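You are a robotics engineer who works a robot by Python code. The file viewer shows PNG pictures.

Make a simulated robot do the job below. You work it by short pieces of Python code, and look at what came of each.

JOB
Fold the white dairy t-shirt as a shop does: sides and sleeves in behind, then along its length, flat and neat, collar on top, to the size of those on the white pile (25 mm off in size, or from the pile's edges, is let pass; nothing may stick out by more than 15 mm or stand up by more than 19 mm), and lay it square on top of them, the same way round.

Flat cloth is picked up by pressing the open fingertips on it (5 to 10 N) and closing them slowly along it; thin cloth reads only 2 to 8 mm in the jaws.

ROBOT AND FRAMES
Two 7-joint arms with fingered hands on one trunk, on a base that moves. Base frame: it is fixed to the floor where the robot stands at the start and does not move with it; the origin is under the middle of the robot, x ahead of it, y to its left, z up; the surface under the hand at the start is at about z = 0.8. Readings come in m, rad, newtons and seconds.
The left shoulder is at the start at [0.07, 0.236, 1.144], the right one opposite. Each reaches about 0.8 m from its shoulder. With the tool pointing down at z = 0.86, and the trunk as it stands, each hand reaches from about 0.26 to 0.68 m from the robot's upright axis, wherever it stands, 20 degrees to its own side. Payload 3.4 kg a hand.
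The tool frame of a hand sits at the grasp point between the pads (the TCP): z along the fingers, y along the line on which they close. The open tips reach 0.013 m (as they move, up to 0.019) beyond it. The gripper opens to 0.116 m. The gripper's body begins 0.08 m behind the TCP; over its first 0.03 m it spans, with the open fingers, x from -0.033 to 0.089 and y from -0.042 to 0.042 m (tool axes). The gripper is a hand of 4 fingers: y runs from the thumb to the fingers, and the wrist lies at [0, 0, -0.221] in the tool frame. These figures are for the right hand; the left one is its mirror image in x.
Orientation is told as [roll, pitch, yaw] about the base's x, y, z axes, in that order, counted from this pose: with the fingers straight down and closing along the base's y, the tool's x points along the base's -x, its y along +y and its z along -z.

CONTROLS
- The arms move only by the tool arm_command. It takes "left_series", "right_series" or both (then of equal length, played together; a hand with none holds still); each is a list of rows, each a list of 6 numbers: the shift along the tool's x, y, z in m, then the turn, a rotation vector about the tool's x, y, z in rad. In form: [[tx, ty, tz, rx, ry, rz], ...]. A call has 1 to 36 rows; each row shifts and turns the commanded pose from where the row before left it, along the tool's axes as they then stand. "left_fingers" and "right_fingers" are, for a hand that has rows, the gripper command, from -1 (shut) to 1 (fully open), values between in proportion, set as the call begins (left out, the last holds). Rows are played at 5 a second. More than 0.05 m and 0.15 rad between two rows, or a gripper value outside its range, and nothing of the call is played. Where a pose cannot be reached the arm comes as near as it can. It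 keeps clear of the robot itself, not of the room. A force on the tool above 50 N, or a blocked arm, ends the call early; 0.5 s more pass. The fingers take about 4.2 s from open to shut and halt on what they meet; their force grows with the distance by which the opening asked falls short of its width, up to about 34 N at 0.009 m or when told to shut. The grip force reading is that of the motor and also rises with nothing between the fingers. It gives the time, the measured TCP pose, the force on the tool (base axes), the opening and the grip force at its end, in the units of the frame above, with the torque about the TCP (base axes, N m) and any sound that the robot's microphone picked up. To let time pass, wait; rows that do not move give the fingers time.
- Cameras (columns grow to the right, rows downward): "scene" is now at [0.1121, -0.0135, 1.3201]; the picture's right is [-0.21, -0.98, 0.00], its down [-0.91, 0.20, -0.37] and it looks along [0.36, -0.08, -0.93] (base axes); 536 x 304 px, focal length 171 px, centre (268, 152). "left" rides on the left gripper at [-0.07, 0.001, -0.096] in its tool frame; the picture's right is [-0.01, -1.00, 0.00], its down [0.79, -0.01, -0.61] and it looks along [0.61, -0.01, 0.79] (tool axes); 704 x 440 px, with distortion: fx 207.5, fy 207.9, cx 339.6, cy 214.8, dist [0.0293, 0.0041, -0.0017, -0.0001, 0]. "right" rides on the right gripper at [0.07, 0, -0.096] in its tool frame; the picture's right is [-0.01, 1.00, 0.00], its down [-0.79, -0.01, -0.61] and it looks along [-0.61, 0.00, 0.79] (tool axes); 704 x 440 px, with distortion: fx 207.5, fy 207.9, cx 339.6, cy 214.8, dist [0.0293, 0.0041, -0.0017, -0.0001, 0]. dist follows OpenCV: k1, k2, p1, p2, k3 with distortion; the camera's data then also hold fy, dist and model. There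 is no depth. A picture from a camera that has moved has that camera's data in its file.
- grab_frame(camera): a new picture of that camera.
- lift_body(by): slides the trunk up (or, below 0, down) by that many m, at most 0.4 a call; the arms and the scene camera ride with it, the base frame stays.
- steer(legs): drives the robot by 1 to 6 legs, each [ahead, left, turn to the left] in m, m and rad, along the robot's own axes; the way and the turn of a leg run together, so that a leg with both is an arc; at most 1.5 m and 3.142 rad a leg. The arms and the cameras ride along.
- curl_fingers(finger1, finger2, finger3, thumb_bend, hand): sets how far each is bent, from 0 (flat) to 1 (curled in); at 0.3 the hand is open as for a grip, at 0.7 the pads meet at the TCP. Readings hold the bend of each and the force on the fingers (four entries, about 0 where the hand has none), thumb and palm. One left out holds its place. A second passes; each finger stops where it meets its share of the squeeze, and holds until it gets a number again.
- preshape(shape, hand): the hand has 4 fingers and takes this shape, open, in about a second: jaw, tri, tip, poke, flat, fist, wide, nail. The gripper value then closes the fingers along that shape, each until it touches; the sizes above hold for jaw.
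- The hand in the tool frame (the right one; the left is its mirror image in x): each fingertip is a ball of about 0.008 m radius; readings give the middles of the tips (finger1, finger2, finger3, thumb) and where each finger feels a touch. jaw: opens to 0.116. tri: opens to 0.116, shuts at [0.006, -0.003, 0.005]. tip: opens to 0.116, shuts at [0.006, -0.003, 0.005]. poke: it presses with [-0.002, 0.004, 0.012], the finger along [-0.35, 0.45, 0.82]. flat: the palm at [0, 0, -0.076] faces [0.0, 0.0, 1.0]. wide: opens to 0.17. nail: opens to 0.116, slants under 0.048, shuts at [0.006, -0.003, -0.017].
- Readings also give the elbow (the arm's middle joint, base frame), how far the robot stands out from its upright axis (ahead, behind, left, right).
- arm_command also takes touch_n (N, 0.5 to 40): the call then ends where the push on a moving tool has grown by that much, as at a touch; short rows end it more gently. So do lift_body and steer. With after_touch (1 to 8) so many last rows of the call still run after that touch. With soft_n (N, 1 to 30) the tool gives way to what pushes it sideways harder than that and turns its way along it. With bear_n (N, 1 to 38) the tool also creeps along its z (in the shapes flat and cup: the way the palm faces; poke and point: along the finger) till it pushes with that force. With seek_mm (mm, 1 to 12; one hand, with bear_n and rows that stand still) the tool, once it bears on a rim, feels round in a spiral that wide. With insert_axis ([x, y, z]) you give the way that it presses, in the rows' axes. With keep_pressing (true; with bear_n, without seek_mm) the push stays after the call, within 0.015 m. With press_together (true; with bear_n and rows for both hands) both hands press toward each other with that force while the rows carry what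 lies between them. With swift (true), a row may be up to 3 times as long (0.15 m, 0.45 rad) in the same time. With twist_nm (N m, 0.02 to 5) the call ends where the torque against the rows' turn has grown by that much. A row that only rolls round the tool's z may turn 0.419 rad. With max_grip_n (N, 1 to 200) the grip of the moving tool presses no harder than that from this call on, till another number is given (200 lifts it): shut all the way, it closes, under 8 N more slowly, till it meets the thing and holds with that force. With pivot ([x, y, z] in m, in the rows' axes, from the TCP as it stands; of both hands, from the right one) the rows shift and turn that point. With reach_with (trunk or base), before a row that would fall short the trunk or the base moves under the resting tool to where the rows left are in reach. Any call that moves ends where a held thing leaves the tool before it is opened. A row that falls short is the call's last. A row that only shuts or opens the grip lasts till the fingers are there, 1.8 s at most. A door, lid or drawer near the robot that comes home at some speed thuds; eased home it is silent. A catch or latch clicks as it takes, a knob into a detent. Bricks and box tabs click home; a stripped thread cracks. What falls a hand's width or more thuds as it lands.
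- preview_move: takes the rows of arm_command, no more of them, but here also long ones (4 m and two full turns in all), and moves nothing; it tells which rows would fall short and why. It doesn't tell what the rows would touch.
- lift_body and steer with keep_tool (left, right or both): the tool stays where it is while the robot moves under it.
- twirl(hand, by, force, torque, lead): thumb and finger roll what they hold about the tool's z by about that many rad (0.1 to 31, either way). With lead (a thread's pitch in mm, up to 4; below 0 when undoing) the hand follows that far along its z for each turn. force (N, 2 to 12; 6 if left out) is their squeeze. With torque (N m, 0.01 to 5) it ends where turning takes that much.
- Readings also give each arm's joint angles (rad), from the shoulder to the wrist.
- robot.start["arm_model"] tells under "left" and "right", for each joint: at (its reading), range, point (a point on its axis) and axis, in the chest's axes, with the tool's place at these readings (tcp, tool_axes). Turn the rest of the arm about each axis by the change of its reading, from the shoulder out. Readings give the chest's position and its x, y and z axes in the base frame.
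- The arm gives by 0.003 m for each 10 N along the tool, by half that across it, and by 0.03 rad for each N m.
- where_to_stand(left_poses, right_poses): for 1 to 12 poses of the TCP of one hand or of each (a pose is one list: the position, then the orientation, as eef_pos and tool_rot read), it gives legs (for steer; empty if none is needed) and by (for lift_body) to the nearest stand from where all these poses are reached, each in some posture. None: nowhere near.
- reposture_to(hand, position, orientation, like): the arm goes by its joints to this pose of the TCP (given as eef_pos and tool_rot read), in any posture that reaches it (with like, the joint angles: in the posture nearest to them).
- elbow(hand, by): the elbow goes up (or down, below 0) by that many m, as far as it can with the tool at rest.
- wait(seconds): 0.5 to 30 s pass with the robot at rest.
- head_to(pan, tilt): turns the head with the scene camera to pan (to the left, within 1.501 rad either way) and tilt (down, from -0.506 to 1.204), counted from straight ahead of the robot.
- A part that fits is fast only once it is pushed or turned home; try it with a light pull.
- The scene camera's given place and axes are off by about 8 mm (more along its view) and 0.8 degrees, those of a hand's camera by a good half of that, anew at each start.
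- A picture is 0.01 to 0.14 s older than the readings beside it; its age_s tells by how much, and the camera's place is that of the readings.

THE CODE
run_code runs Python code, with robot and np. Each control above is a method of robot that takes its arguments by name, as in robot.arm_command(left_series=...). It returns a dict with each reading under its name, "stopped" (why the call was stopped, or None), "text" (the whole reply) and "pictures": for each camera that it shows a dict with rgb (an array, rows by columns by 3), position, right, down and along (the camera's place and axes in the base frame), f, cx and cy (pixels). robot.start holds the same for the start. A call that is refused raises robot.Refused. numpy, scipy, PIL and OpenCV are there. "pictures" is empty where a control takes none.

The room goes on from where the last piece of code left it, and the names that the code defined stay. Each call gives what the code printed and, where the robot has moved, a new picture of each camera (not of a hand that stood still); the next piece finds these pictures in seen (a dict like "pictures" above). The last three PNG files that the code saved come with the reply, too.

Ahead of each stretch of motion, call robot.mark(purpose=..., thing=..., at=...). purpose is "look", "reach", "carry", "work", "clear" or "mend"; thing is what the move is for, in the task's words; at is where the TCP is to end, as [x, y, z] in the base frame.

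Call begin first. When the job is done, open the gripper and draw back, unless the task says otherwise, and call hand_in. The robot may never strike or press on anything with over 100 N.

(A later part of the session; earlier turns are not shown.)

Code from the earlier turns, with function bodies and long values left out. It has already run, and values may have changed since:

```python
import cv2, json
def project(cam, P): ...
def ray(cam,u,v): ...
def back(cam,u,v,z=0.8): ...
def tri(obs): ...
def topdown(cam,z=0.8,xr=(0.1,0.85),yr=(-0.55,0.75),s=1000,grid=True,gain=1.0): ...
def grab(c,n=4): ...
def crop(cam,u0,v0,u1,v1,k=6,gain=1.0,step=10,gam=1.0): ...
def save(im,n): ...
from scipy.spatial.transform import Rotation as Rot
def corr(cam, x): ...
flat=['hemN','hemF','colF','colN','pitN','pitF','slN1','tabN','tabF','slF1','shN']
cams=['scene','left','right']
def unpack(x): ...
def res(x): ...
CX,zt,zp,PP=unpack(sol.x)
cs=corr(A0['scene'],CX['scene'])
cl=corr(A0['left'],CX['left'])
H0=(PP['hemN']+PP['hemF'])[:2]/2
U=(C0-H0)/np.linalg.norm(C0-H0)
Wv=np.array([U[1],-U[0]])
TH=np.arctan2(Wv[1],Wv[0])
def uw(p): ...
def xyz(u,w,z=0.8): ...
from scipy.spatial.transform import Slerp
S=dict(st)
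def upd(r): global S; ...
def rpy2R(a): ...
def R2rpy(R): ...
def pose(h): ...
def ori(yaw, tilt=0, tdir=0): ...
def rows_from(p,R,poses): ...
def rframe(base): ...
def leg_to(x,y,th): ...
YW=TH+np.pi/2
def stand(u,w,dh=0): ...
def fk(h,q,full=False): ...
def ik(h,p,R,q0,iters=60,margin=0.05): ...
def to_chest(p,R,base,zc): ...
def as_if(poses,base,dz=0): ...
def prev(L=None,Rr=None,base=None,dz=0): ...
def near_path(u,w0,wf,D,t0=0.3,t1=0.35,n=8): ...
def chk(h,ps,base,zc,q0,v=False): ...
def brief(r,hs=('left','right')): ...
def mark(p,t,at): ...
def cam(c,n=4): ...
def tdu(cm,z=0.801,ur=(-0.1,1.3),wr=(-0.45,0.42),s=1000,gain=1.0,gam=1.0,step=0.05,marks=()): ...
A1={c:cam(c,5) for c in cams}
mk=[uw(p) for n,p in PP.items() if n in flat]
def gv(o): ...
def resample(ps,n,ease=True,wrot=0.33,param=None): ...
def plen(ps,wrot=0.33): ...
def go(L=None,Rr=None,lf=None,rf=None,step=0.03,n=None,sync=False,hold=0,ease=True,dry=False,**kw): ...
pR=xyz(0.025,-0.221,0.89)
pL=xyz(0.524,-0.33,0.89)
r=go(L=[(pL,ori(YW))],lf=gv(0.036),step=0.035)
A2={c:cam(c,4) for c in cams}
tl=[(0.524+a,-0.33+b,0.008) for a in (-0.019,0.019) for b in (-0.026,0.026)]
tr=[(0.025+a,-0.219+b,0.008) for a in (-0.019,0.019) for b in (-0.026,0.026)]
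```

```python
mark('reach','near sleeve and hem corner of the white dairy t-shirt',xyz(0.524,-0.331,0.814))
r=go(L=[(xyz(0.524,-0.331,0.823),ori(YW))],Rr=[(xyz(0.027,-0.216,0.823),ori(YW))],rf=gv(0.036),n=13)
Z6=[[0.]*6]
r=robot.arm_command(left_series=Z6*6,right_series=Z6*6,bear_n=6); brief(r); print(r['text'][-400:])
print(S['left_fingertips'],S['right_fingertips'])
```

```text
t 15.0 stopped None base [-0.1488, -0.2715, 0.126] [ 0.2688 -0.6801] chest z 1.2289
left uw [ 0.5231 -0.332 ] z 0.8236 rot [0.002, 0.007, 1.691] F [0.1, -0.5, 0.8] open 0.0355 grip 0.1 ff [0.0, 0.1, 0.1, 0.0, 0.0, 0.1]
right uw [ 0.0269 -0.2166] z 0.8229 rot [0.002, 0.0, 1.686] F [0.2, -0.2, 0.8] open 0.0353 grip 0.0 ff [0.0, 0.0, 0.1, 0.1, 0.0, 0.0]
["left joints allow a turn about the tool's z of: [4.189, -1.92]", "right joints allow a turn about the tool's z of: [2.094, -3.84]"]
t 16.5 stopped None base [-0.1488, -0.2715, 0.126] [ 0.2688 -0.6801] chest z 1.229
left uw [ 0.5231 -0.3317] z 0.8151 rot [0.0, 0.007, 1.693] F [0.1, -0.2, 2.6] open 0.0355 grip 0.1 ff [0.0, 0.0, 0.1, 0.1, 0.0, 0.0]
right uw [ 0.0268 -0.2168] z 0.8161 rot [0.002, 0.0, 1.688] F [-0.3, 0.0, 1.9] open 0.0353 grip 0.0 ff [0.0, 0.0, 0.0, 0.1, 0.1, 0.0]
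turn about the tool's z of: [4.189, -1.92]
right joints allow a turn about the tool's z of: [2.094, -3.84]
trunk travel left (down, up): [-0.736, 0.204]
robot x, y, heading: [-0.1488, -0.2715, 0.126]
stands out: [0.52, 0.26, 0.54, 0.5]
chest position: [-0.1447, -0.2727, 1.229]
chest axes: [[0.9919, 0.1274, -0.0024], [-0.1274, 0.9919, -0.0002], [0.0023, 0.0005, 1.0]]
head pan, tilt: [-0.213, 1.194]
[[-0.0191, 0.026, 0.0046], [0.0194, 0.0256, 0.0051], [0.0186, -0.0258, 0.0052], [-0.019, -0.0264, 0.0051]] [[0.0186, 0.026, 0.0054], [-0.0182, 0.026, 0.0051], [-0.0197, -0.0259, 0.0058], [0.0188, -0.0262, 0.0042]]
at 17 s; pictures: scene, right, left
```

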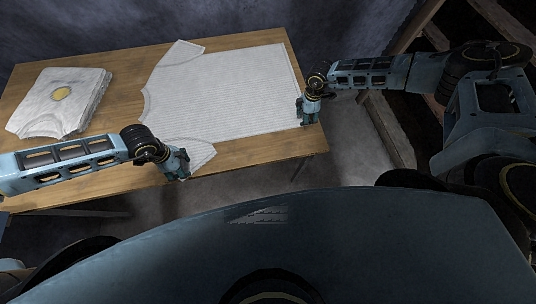

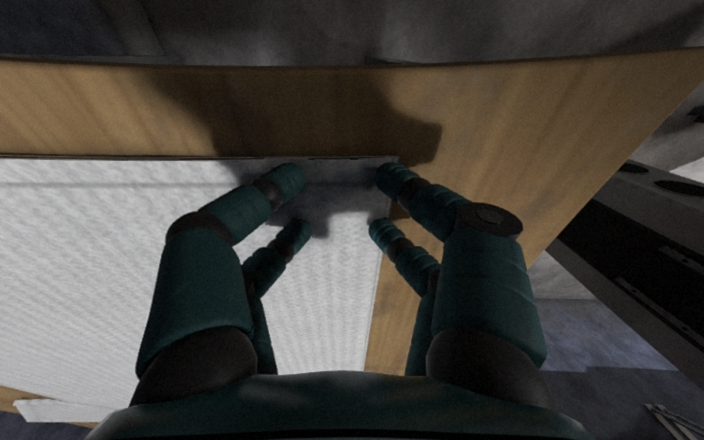

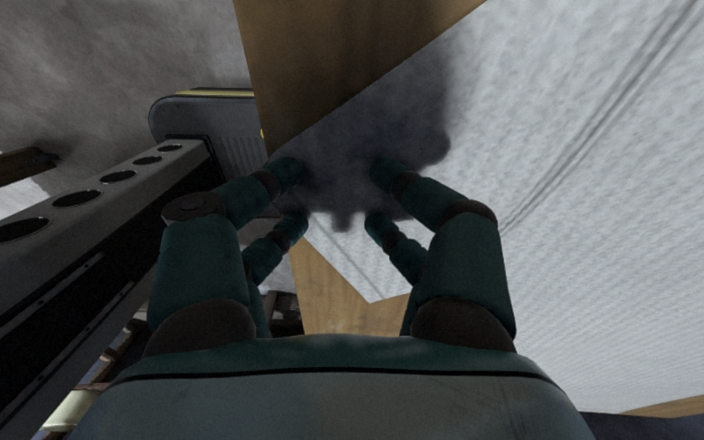

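```python
mark('work','pinch the near sleeve and hem corner of the white dairy t-shirt',xyz(0.524,-0.331,0.814))
r=robot.arm_command(left_series=Z6*4,right_series=Z6*4,bear_n=7,keep_pressing=True); brief(r)
r=robot.arm_command(left_series=Z6*9,right_series=Z6*9,bear_n=7,left_fingers=-1,right_fingers=-1); brief(r)
print(S['left_fingertips'],S['right_fingertips'])
```

```text
t 17.5 stopped None base [-0.1488, -0.2715, 0.126] [ 0.2688 -0.6801] chest z 1.2291
left uw [ 0.5233 -0.3323] z 0.8146 rot [0.0, 0.007, 1.693] F [0.5, -0.8, 6.1] open 0.0363 grip 0.1 ff [0.1, 0.0, 0.0, 0.0, 0.1, 0.1]
right uw [ 0.0268 -0.2162] z 0.8151 rot [-0.002, 0.0, 1.686] F [-1.0, -0.2, 6.3] open 0.0357 grip 0.0 ff [0.0, 0.0, 0.0, 0.0, 0.0, 0.0]
t 21.5 stopped None base [-0.1488, -0.2715, 0.126] [ 0.2688 -0.6801] chest z 1.229
left uw [ 0.5234 -0.3314] z 0.8153 rot [-0.002, 0.011, 1.693] F [0.5, -0.8, 7.0] open 0.0 grip 34.1 ff [0.0, 0.0, 0.1, 0.0, 0.1, 0.0]
right uw [ 0.027  -0.2168] z 0.8161 rot [0.0, -0.004, 1.686] F [-0.6, 0.4, 6.9] open 0.0 grip 33.9 ff [0.0, 0.1, 0.0, 0.0, 0.1, 0.0]
[[-0.0197, 0.0139, 0.0042], [0.0193, 0.0098, 0.0046], [0.0191, -0.006, 0.0047], [-0.0186, -0.0007, 0.0041]] [[0.0192, 0.0069, 0.0064], [-0.0191, 0.0055, 0.006], [-0.019, -0.0104, 0.0056], [0.0191, -0.0089, 0.0042]]
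at 22 s; pictures: scene, right, left
```

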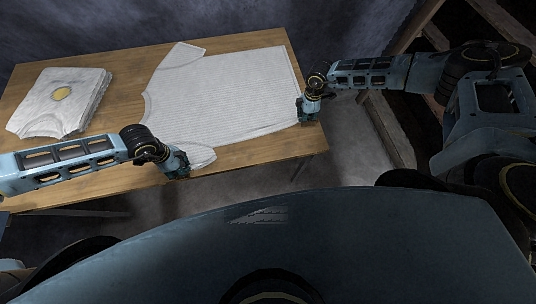

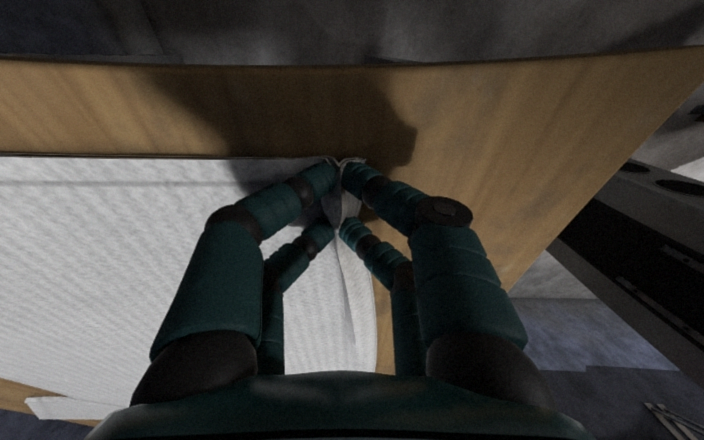

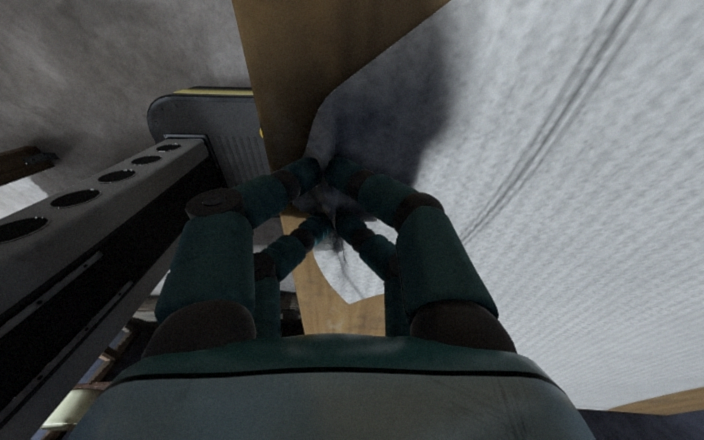

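```python
A3={c:cam(c,5) for c in cams}
save(np.hstack([crop(A3['left'],270,70,410,320,4,step=20,gam=0.5),crop(A3['right'],270,120,410,370,4,step=20,gam=0.5)]),'a.png')
save(tdu(A3['scene'],ur=(-0.1,0.85),s=1300,marks=mk),'b.png')
```

```text
at 22 s; pictures: a.png, b.png
```

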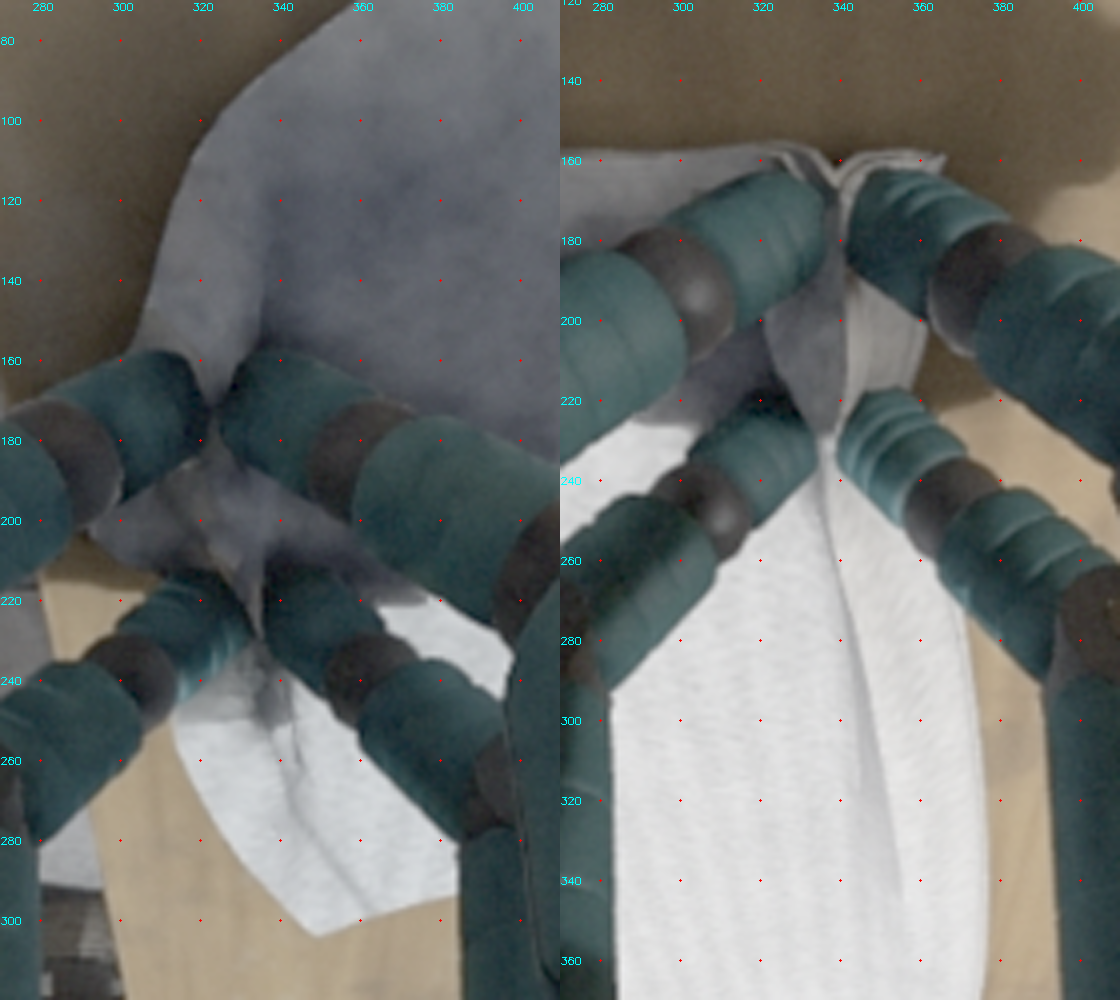

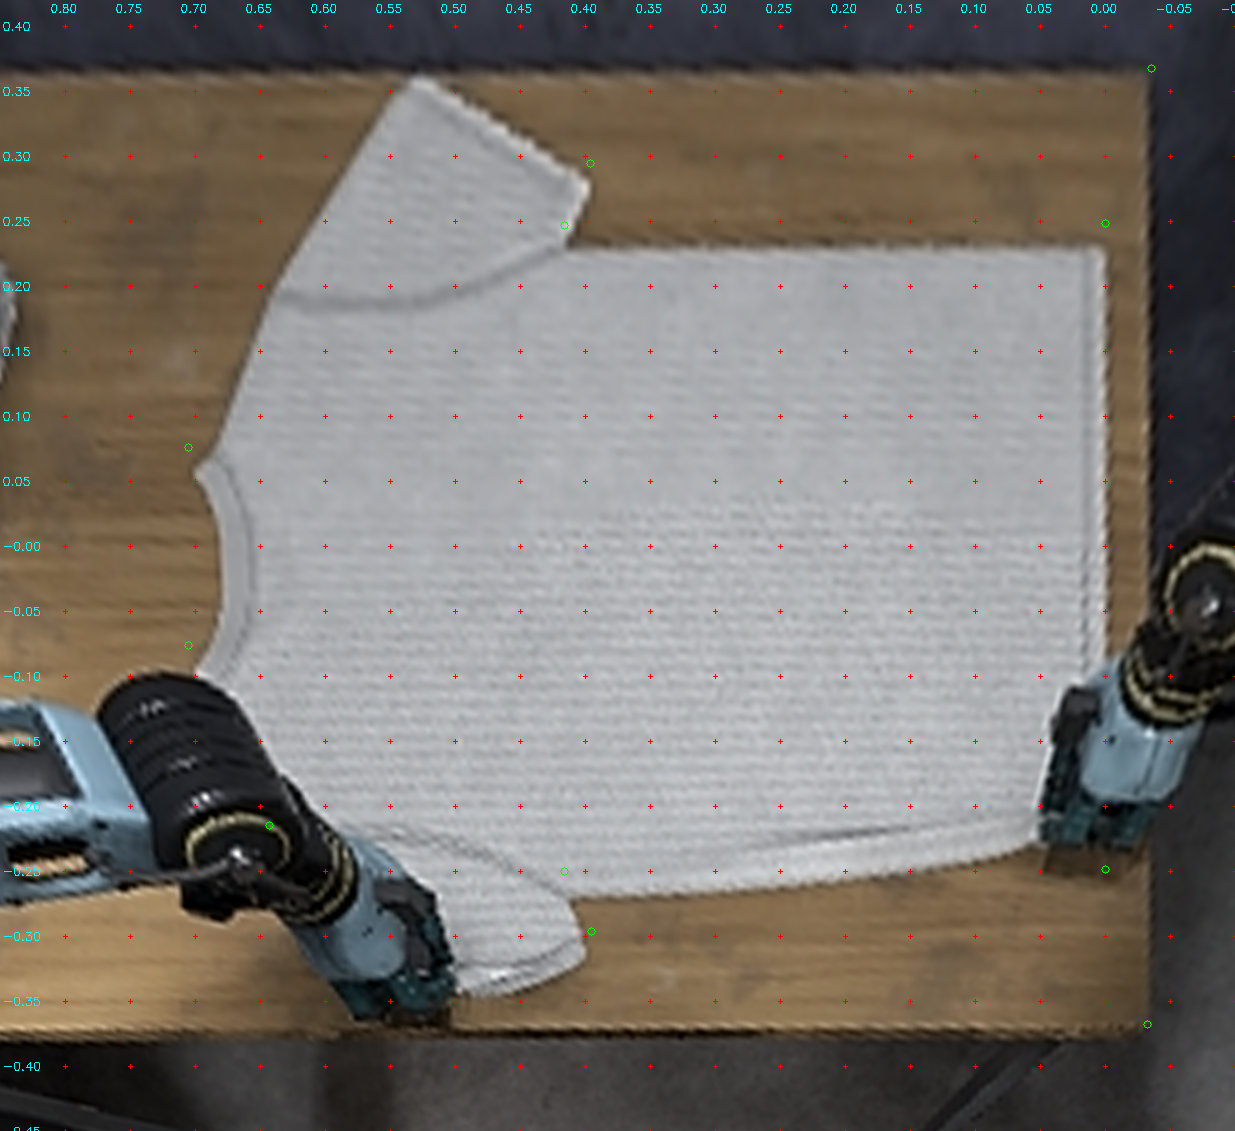

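```python
BK=TH+np.pi
Lp=[(xyz(0.5235,-0.345,0.826),ori(YW,0.03,BK)),(xyz(0.5235,-0.478,0.832),ori(YW,0.3,BK))]
Rp=[(xyz(0.027,-0.231,0.826),ori(YW,0.03,BK)),(xyz(0.027,-0.370,0.832),ori(YW,0.3,BK))]
go(Lp,Rp,step=0.016,sync=True,dry=True)
mark('work','draw the white dairy t-shirt closer by its near side',Lp[-1][0])
r=go(Lp,Rp,step=0.016,sync=True)
A4={c:cam(c,4) for c in cams}
save(tdu(A4['scene'],ur=(-0.1,0.85),wr=(-0.55,0.3),s=1300),'b.png')
```

```text
10 every row is in reach
t 24.2 stopped None base [-0.1488, -0.2715, 0.126] [ 0.2688 -0.6801] chest z 1.2281
left uw [ 0.5237 -0.4778] z 0.8304 rot [0.307, -0.005, 1.693] F [0.6, -0.3, 1.2] open 0.0 grip 33.7 ff [0.1, 0.1, 0.0, 0.0, 0.0, 0.1]
right uw [ 0.0264 -0.3693] z 0.8294 rot [0.298, 0.009, 1.695] F [0.1, 0.6, -0.7] open 0.0 grip 34.0 ff [0.1, 0.0, 0.0, 0.0, 0.0, 0.0]
["left joints allow a turn about the tool's z of: [4.189, -1.92]", "right joints allow a turn about the tool's z of: [1.92, -3.84]"]
at 25 s; pictures: scene, right, left, b.png
```

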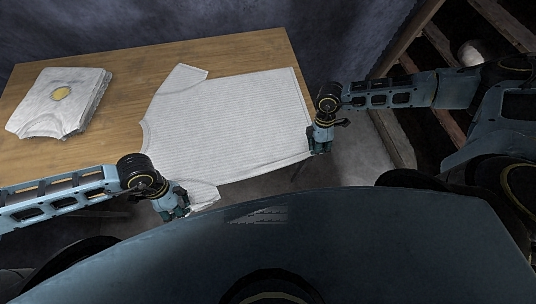

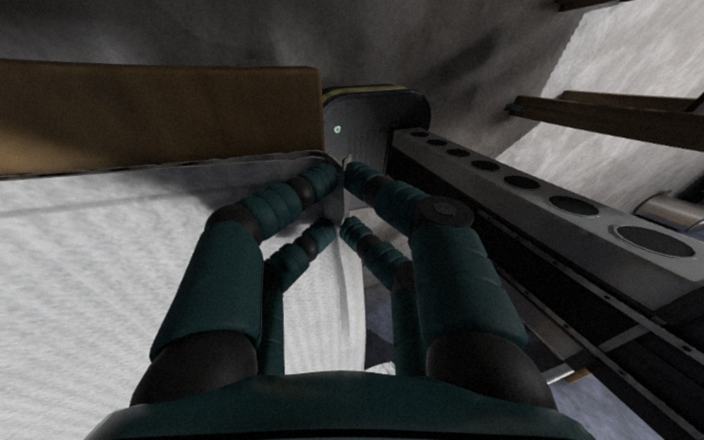

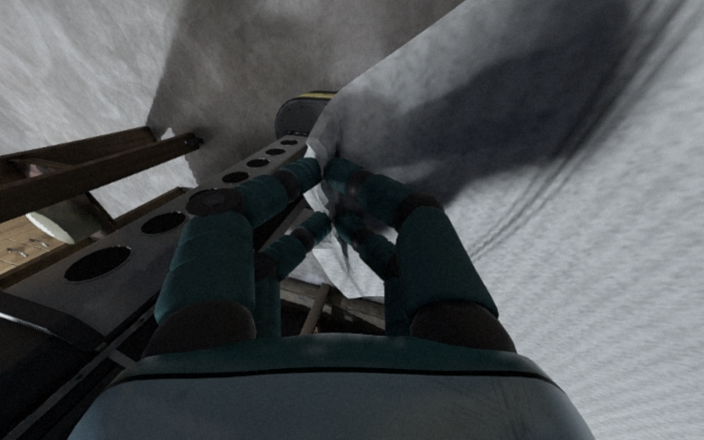

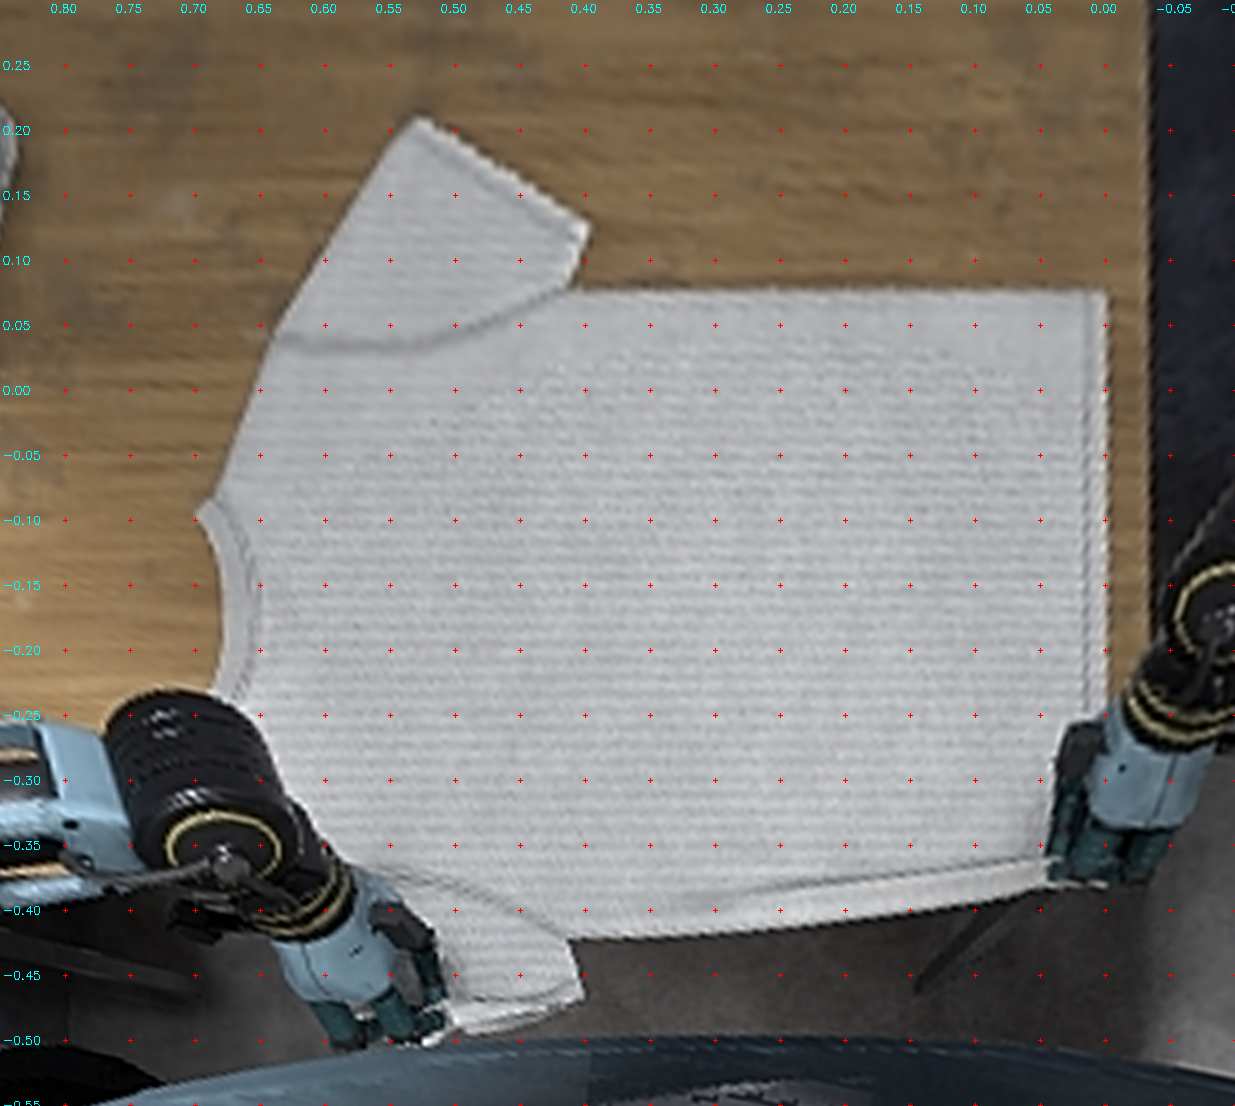

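```python
views=[cs,A1['scene'],cl,A1['right']]
def ycen(cm,z):
    t=tdu(cm,z=z,ur=(0.9,1.2),wr=(0.0,0.28),s=1000,step=10).astype(float)
    m=((t[...,0]-t[...,2])/(t[...,0]+10)>0.3)&((t[...,1]/(t[...,0]+1))>0.82)
    n,lab,stt,cen=cv2.connectedComponentsWithStats(m.astype(np.uint8)); i=1+np.argmax(stt[1:,4])
    return np.array([1.2-cen[i][0]/1000,0.28-cen[i][1]/1000]),stt[i][2:]
for z in (0.82,0.83,0.84): print(z,[ycen(v,z) for v in views])
for z,n in ((0.825,'a.png'),(0.84,'b.png')):
    save(np.vstack([np.hstack([tdu(v,z=z,ur=(0.8,1.25),wr=(-0.15,0.32),s=1300,gam=0.7) for v in vv]) for vv in (views[:2],views[2:])]),n)
```

```text
0.82 [(array([1.0198, 0.1067]), array([  63,   61, 2800], dtype=int32)), (array([1.0239, 0.1088]), array([  62,   58, 2489], dtype=int32)), (array([1.0176, 0.0937]), array([  64,   64, 2536], dtype=int32)), (array([1.0221, 0.113 ]), array([  54,   48, 1635], dtype=int32))]
0.83 [(array([1.0095, 0.097 ]), array([  62,   59, 2692], dtype=int32)), (array([1.011 , 0.0975]), array([  60,   57, 2397], dtype=int32)), (array([1.0042, 0.0948]), array([  62,   62, 2367], dtype=int32)), (array([0.9997, 0.1026]), array([  52,   47, 1568], dtype=int32))]
0.84 [(array([0.9992, 0.0872]), array([  61,   58, 2588], dtype=int32)), (array([1.0406, 0.266 ]), array([ 137,   35, 2437], dtype=int32)), (array([0.9907, 0.096 ]), array([  60,   60, 2218], dtype=int32)), (array([0.9302, 0.2557]), array([  73,   59, 1658], dtype=int32))]
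at 25 s; pictures: a.png, b.png
```

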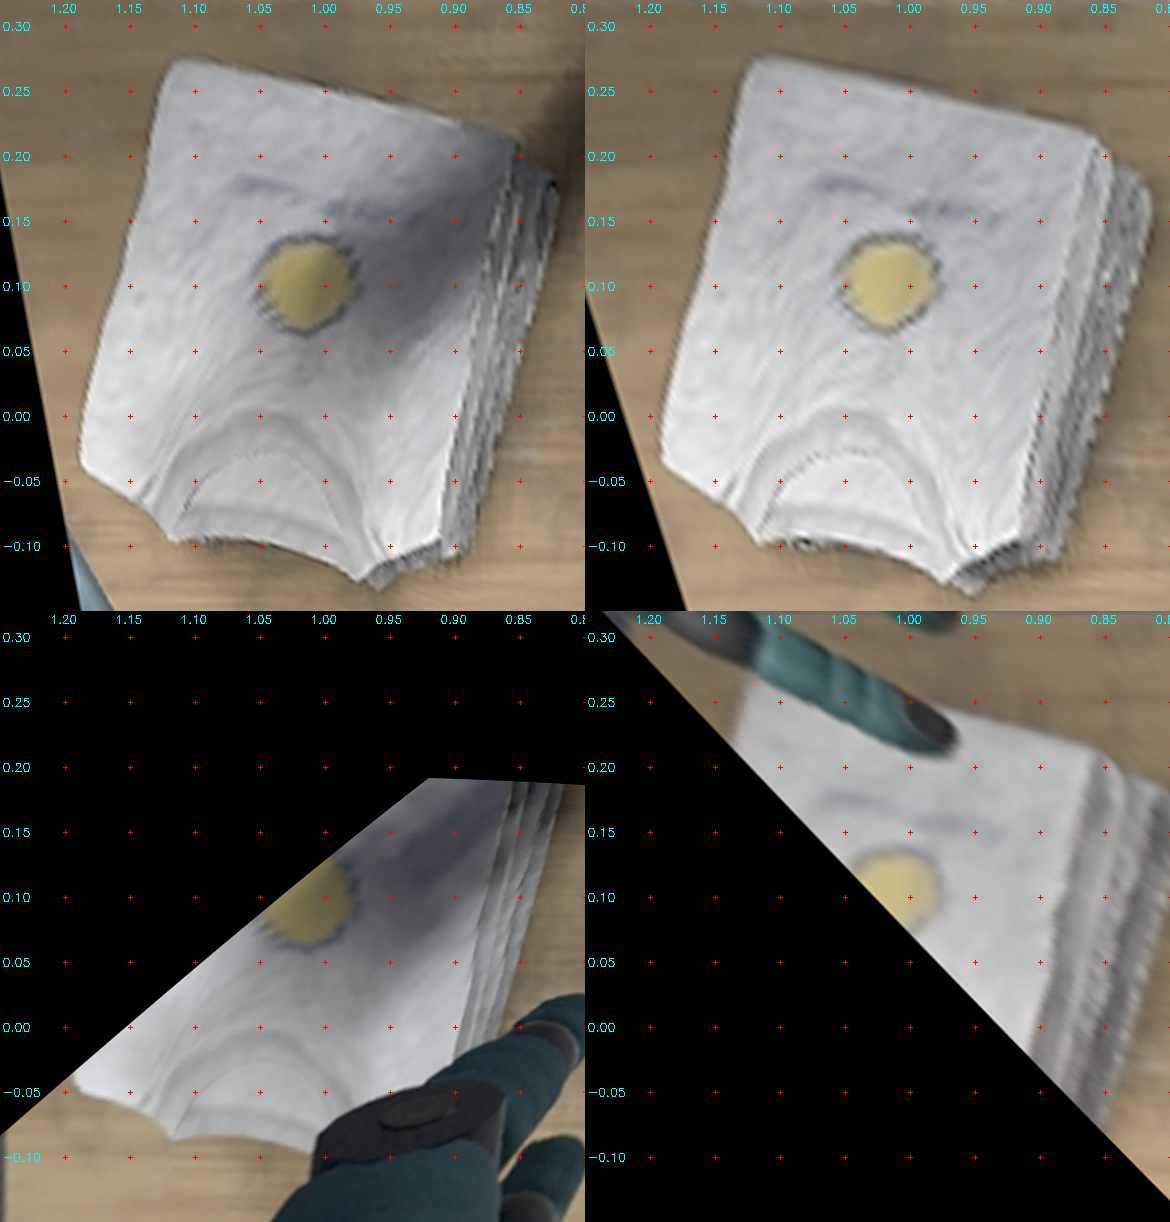

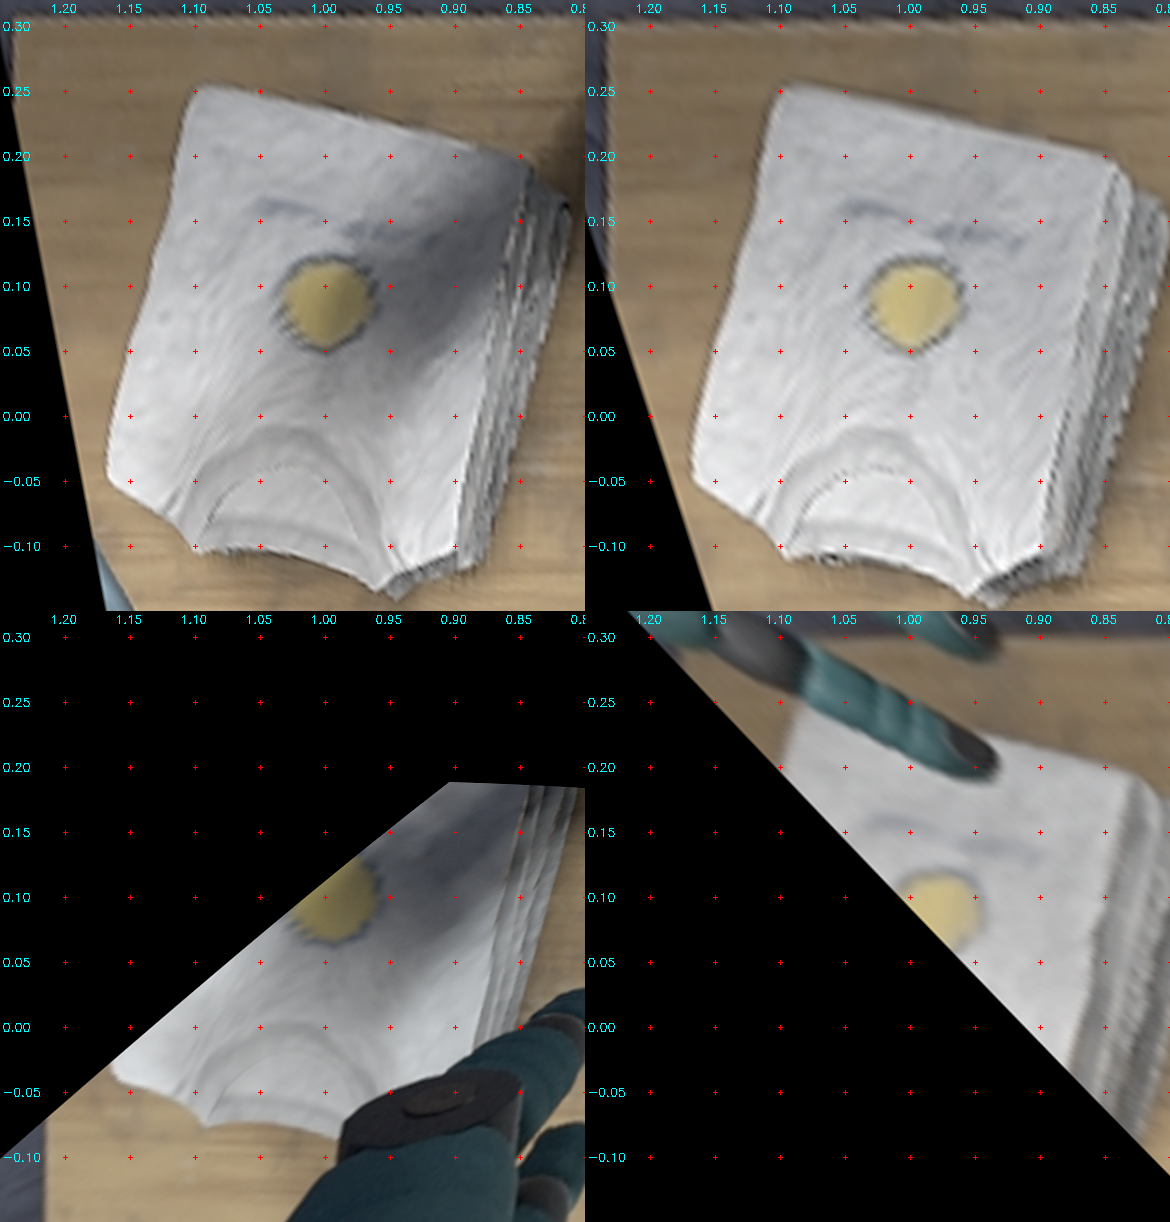

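```python
def arc(u0,u1,w0,w1,z0,z1,h,t0,t1,tdir,n=12,a0=0,a1=np.pi,yaw=None):
    ps=[]
    for a in np.linspace(a0,a1,n+1)[1:]:
        s=(1-np.cos(a))/2; f=a/np.pi
        ps.append((xyz(u0+(u1-u0)*s,w0+(w1-w0)*s,z0+(z1-z0)*f+h*np.sin(a)),ori(YW if yaw is None else yaw,t0+(t1-t0)*f,tdir)))
    return ps
Lp=arc(0.5237,0.5237,-0.478,-0.150,0.8304,0.830,0.122,0.3,0.35,BK)
Rp=arc(0.0265,0.0265,-0.3693,-0.268,0.8294,0.828,0.027,0.3,0.65,BK)
r=go(Lp,Rp,step=0.022,sync=True,dry=True)
if 'every row' in r['text']:
    mark('work','fold the near side and sleeve of the white dairy t-shirt in',Lp[-1][0])
    r=go(Lp,Rp,step=0.022,sync=True)
    A5={c:cam(c,4) for c in cams}
    save(tdu(A5['scene'],z=0.805,ur=(-0.1,0.85),wr=(-0.45,0.3),s=1300),'b.png')
```

```text
21 every row is in reach
t 31.5 stopped None base [-0.1488, -0.2715, 0.126] [ 0.2688 -0.6801] chest z 1.2281
left uw [ 0.5233 -0.1507] z 0.8313 rot [0.346, 0.0, 1.691] F [0.3, -0.9, 1.6] open 0.0 grip 34.4 ff [0.0, 0.0, 0.0, 0.1, 0.0, 0.1]
right uw [ 0.0264 -0.2682] z 0.8274 rot [0.653, -0.005, 1.688] F [-0.6, 1.0, -0.4] open 0.0 grip 34.0 ff [0.1, 0.0, 0.1, 0.0, 0.1, 0.0]
["left joints allow a turn about the tool's z of: [3.142, -2.793]", "right joints allow a turn about the tool's z of: [2.618, -3.491]"]
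at 31 s; pictures: scene, right, left, b.png
```

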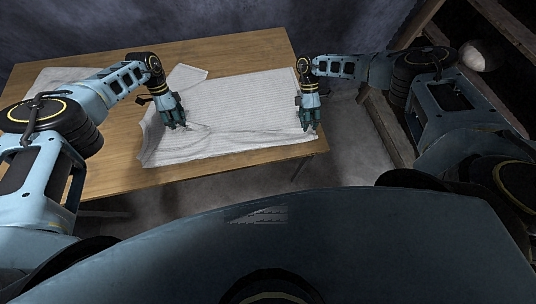

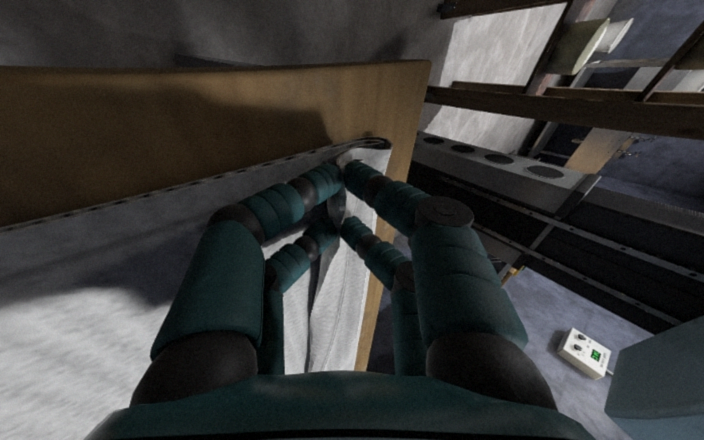

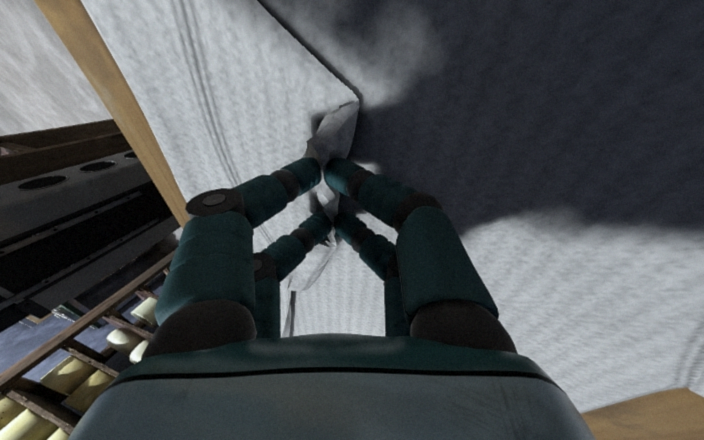

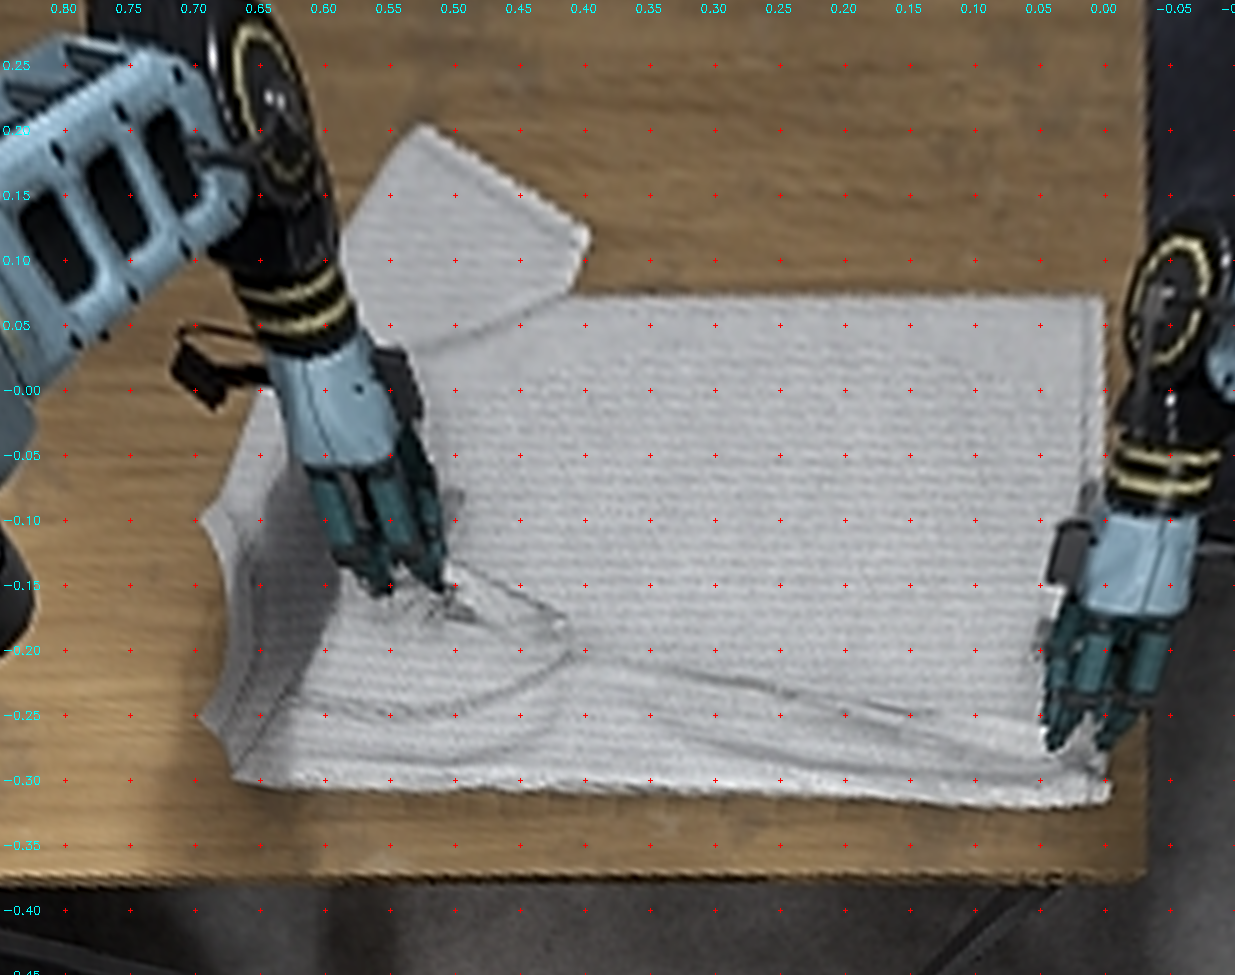

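```python
save(np.hstack([crop(A5['left'],230,40,410,350,3,step=20,gam=0.7),crop(A5['right'],270,100,450,410,3,step=20,gam=0.7)]),'a.png')
save(crop(A5['scene'],130,100,330,180,7,step=10,gam=1.3),'b.png')
for uv in [(391,143),(385,200),(372,290),(360,360)]: print(uw(back(A5['right'],*uv,0.806)))
for uv in [(85,0),(130,90),(185,210)]: print(uw(back(A5['left'],*uv,0.806)))
```

```text
[ 0.0079 -0.3292]
[ 0.0573 -0.3325]
[ 0.1945 -0.3339]
[ 0.4235 -0.3297]
[ 0.6085 -0.3111]
[ 0.5665 -0.3165]
[ 0.4577 -0.3323]
at 31 s; pictures: a.png, b.png
```

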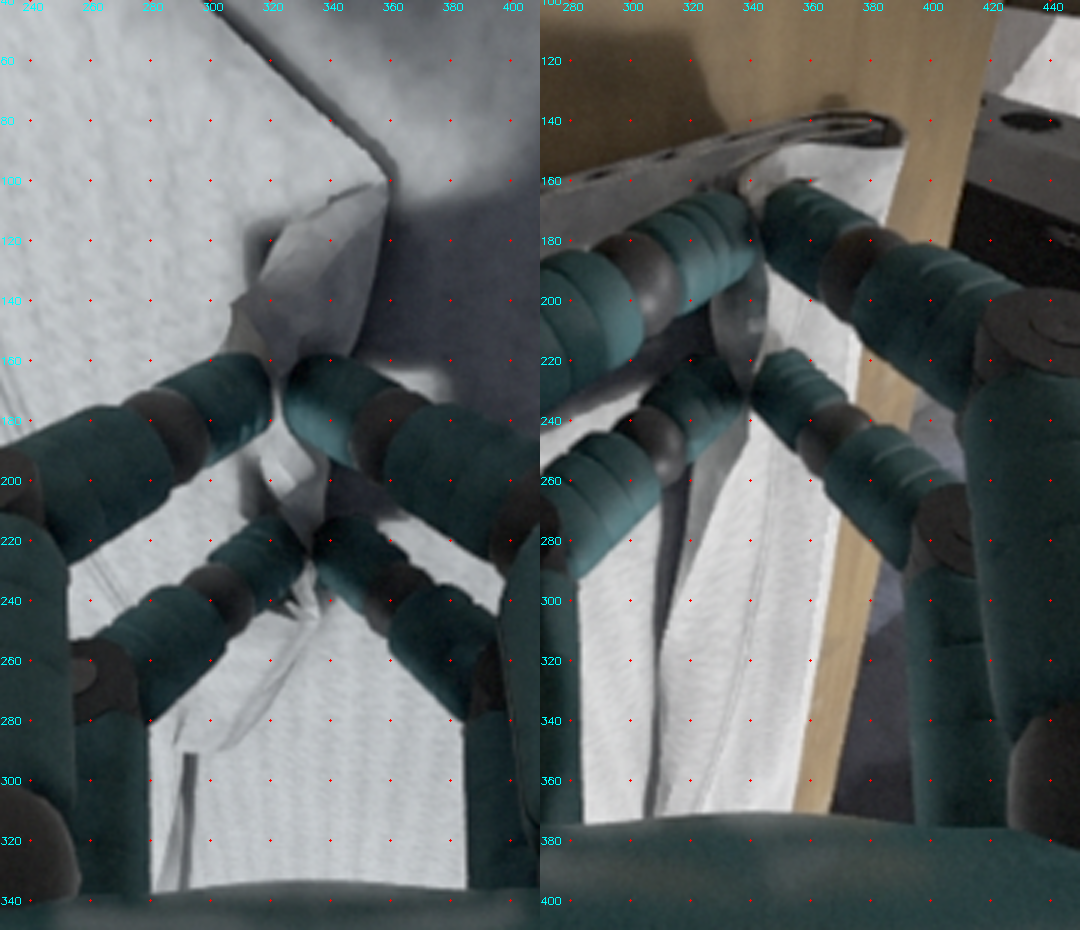

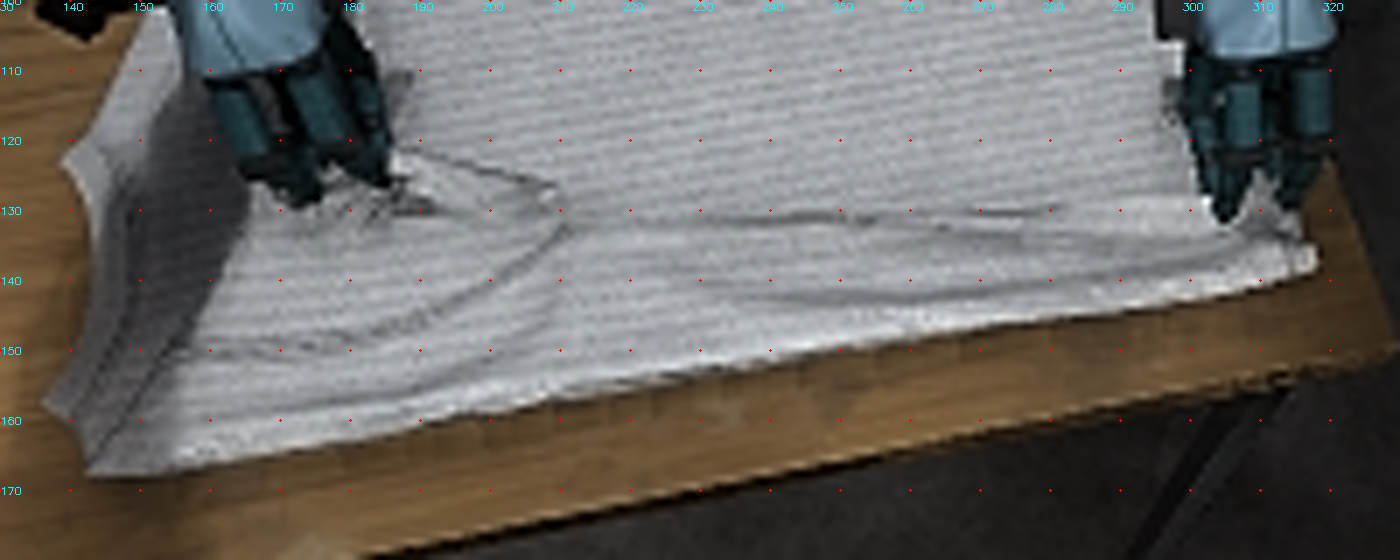

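```python
mark('work','fold the near side and sleeve of the white dairy t-shirt in',xyz(0.5237,-0.156,0.827))
r=go([(xyz(0.5237,-0.156,0.827),ori(YW,0.35,BK))],[(xyz(0.0265,-0.259,0.827),ori(YW,0.65,BK))],n=2)
mark('clear','near side of the white dairy t-shirt',xyz(0.524,-0.16,0.92))
r=go([(xyz(0.5237,-0.154,0.830),ori(YW,0.33,BK))],[(xyz(0.0265,-0.254,0.833),ori(YW,0.6,BK))],lf=gv(0.036),rf=gv(0.036),n=6)
r=go([(xyz(0.524,-0.135,0.865),ori(YW,0.2,BK)),(xyz(0.524,-0.13,0.92),ori(YW))],[(xyz(0.0265,-0.225,0.865),ori(YW,0.4,BK)),(xyz(0.0265,-0.20,0.92),ori(YW))],n=7,sync=True)
A6={c:cam(c,4) for c in cams}
save(tdu(A6['scene'],z=0.803,ur=(-0.1,0.85),wr=(-0.45,0.3),s=1300,gam=1.3),'b.png')
```

```text
t 32.4 stopped None base [-0.1488, -0.2715, 0.126] [ 0.2688 -0.6801] chest z 1.2281
left uw [ 0.5239 -0.1563] z 0.8268 rot [0.354, -0.002, 1.691] F [0.4, -0.3, 2.0] open 0.0 grip 34.2 ff [0.1, 0.1, 0.1, 0.1, 0.0, 0.1]
right uw [ 0.0267 -0.2586] z 0.8272 rot [0.649, 0.004, 1.695] F [-0.7, 0.9, -0.9] open 0.0 grip 34.3 ff [0.1, 0.0, 0.1, 0.0, 0.0, 0.0]
["left joints allow a turn about the tool's z of: [3.142, -2.793]", "right joints allow a turn about the tool's z of: [2.618, -3.491]"]
t 34.2 stopped None base [-0.1488, -0.2715, 0.126] [ 0.2688 -0.6801] chest z 1.2281
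left uw [ 0.5239 -0.1538] z 0.8296 rot [0.325, -0.002, 1.691] F [0.0, -0.2, 0.9] open 0.038 grip 0.2 ff [0.0, 0.0, 0.1, 0.0, 0.0, 0.1]
right uw [ 0.0263 -0.2545] z 0.8326 rot [0.602, -0.003, 1.696] F [-0.4, 1.1, -0.9] open 0.0347 grip 0.1 ff [0.0, 0.1, 0.0, 0.0, 0.0, 0.0]
["left joints allow a turn about the tool's z of: [3.316, -2.618]", "right joints allow a turn about the tool's z of: [2.618, -3.491]"]
t 36.4 stopped None base [-0.1488, -0.2715, 0.126] [ 0.2688 -0.6801] chest z 1.2288
left uw [ 0.5238 -0.1303] z 0.9208 rot [0.005, 0.004, 1.689] F [0.4, -0.6, -0.5] open 0.038 grip 0.0 ff [0.1, 0.0, 0.0, 0.0, 0.0, 0.0]
right uw [ 0.0261 -0.1996] z 0.9205 rot [0.002, 0.003, 1.691] F [-0.5, -0.3, 0.1] open 0.0361 grip 0.1 ff [0.1, 0.1, 0.1, 0.0, 0.0, 0.0]
["left joints allow a turn about the tool's z of: [3.491, -2.443]", "right joints allow a turn about the tool's z of: [2.094, -3.84]"]
at 36 s; pictures: scene, right, left, b.png
```

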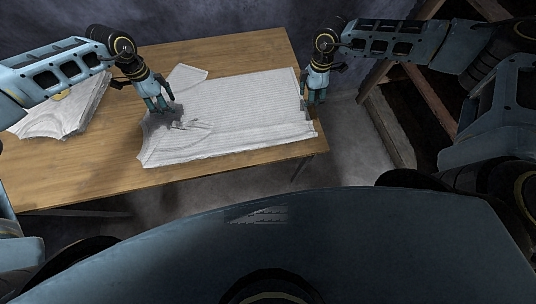

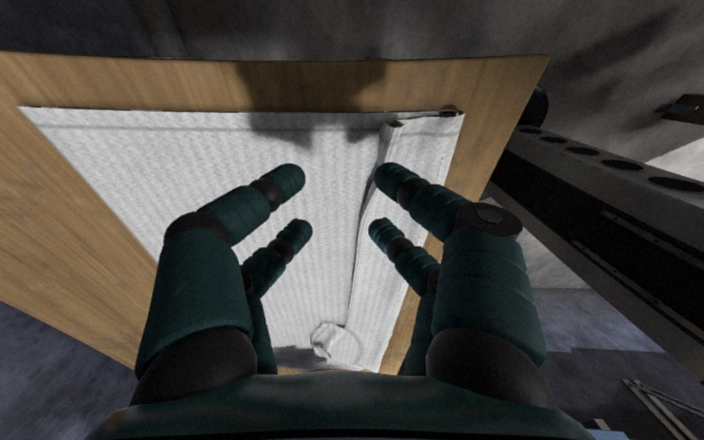

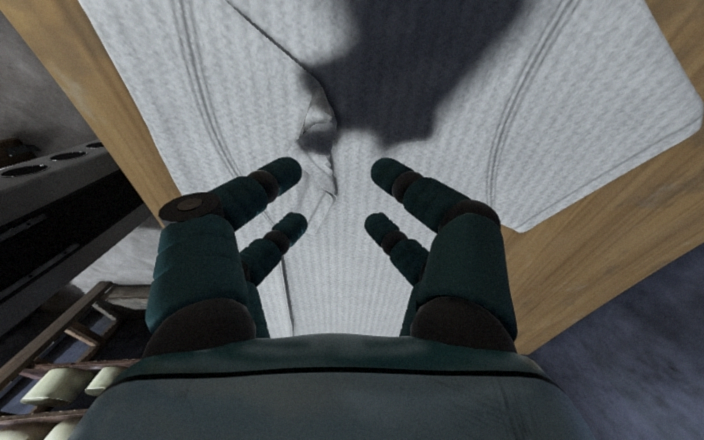

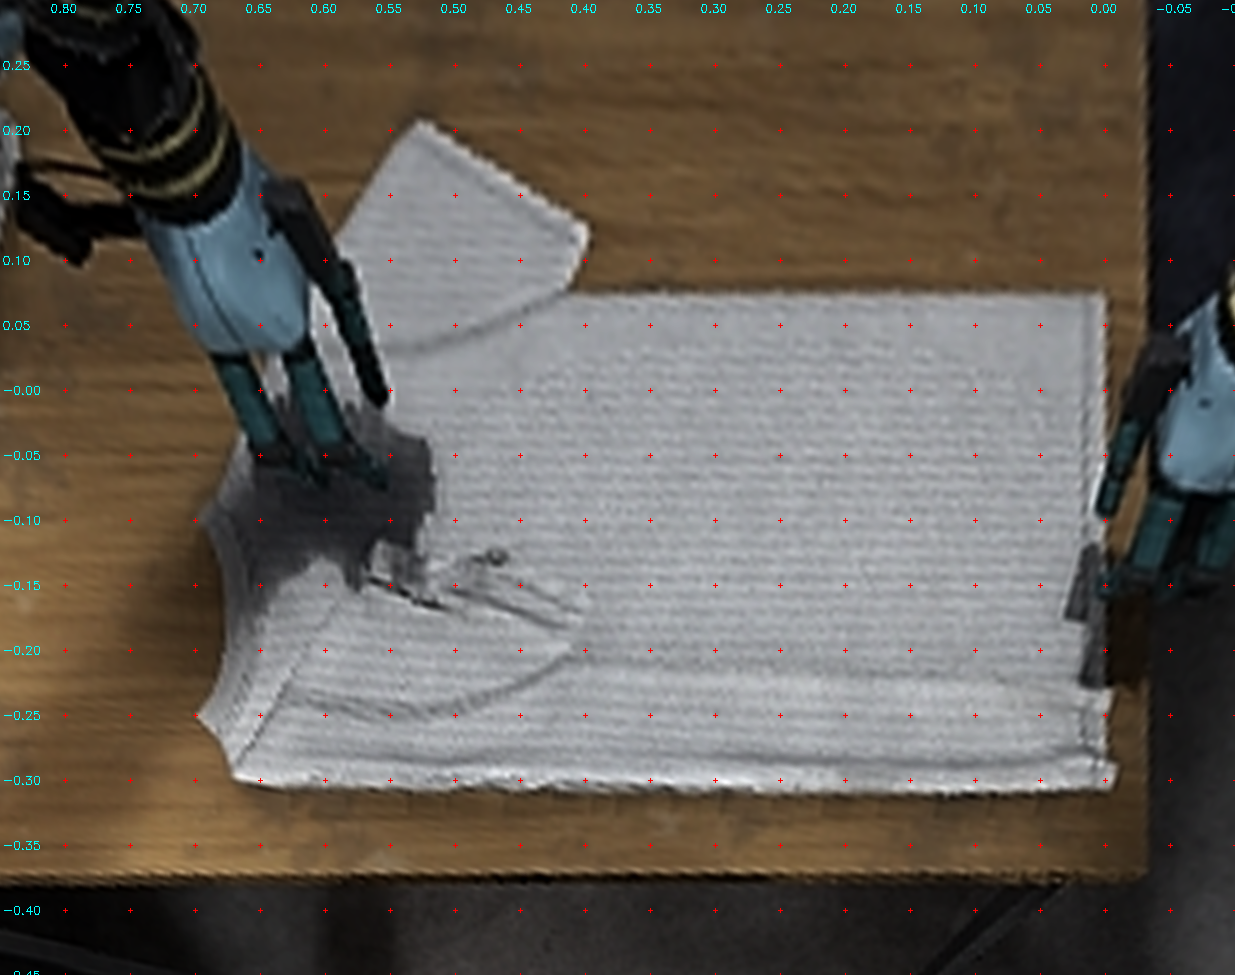

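```python
save(np.hstack([crop(A6['left'],240,20,380,290,4,step=20,gam=0.8),crop(A6['right'],300,100,480,370,4,step=20,gam=1.0)]),'a.png')
save(crop(A6['scene'],130,100,330,180,7,step=10,gam=1.3),'b.png')
save(crop(A6['right'],290,300,400,385,10,step=10,gam=1.5),'c.png')
```

```text
at 36 s; pictures: a.png, b.png, c.png
```

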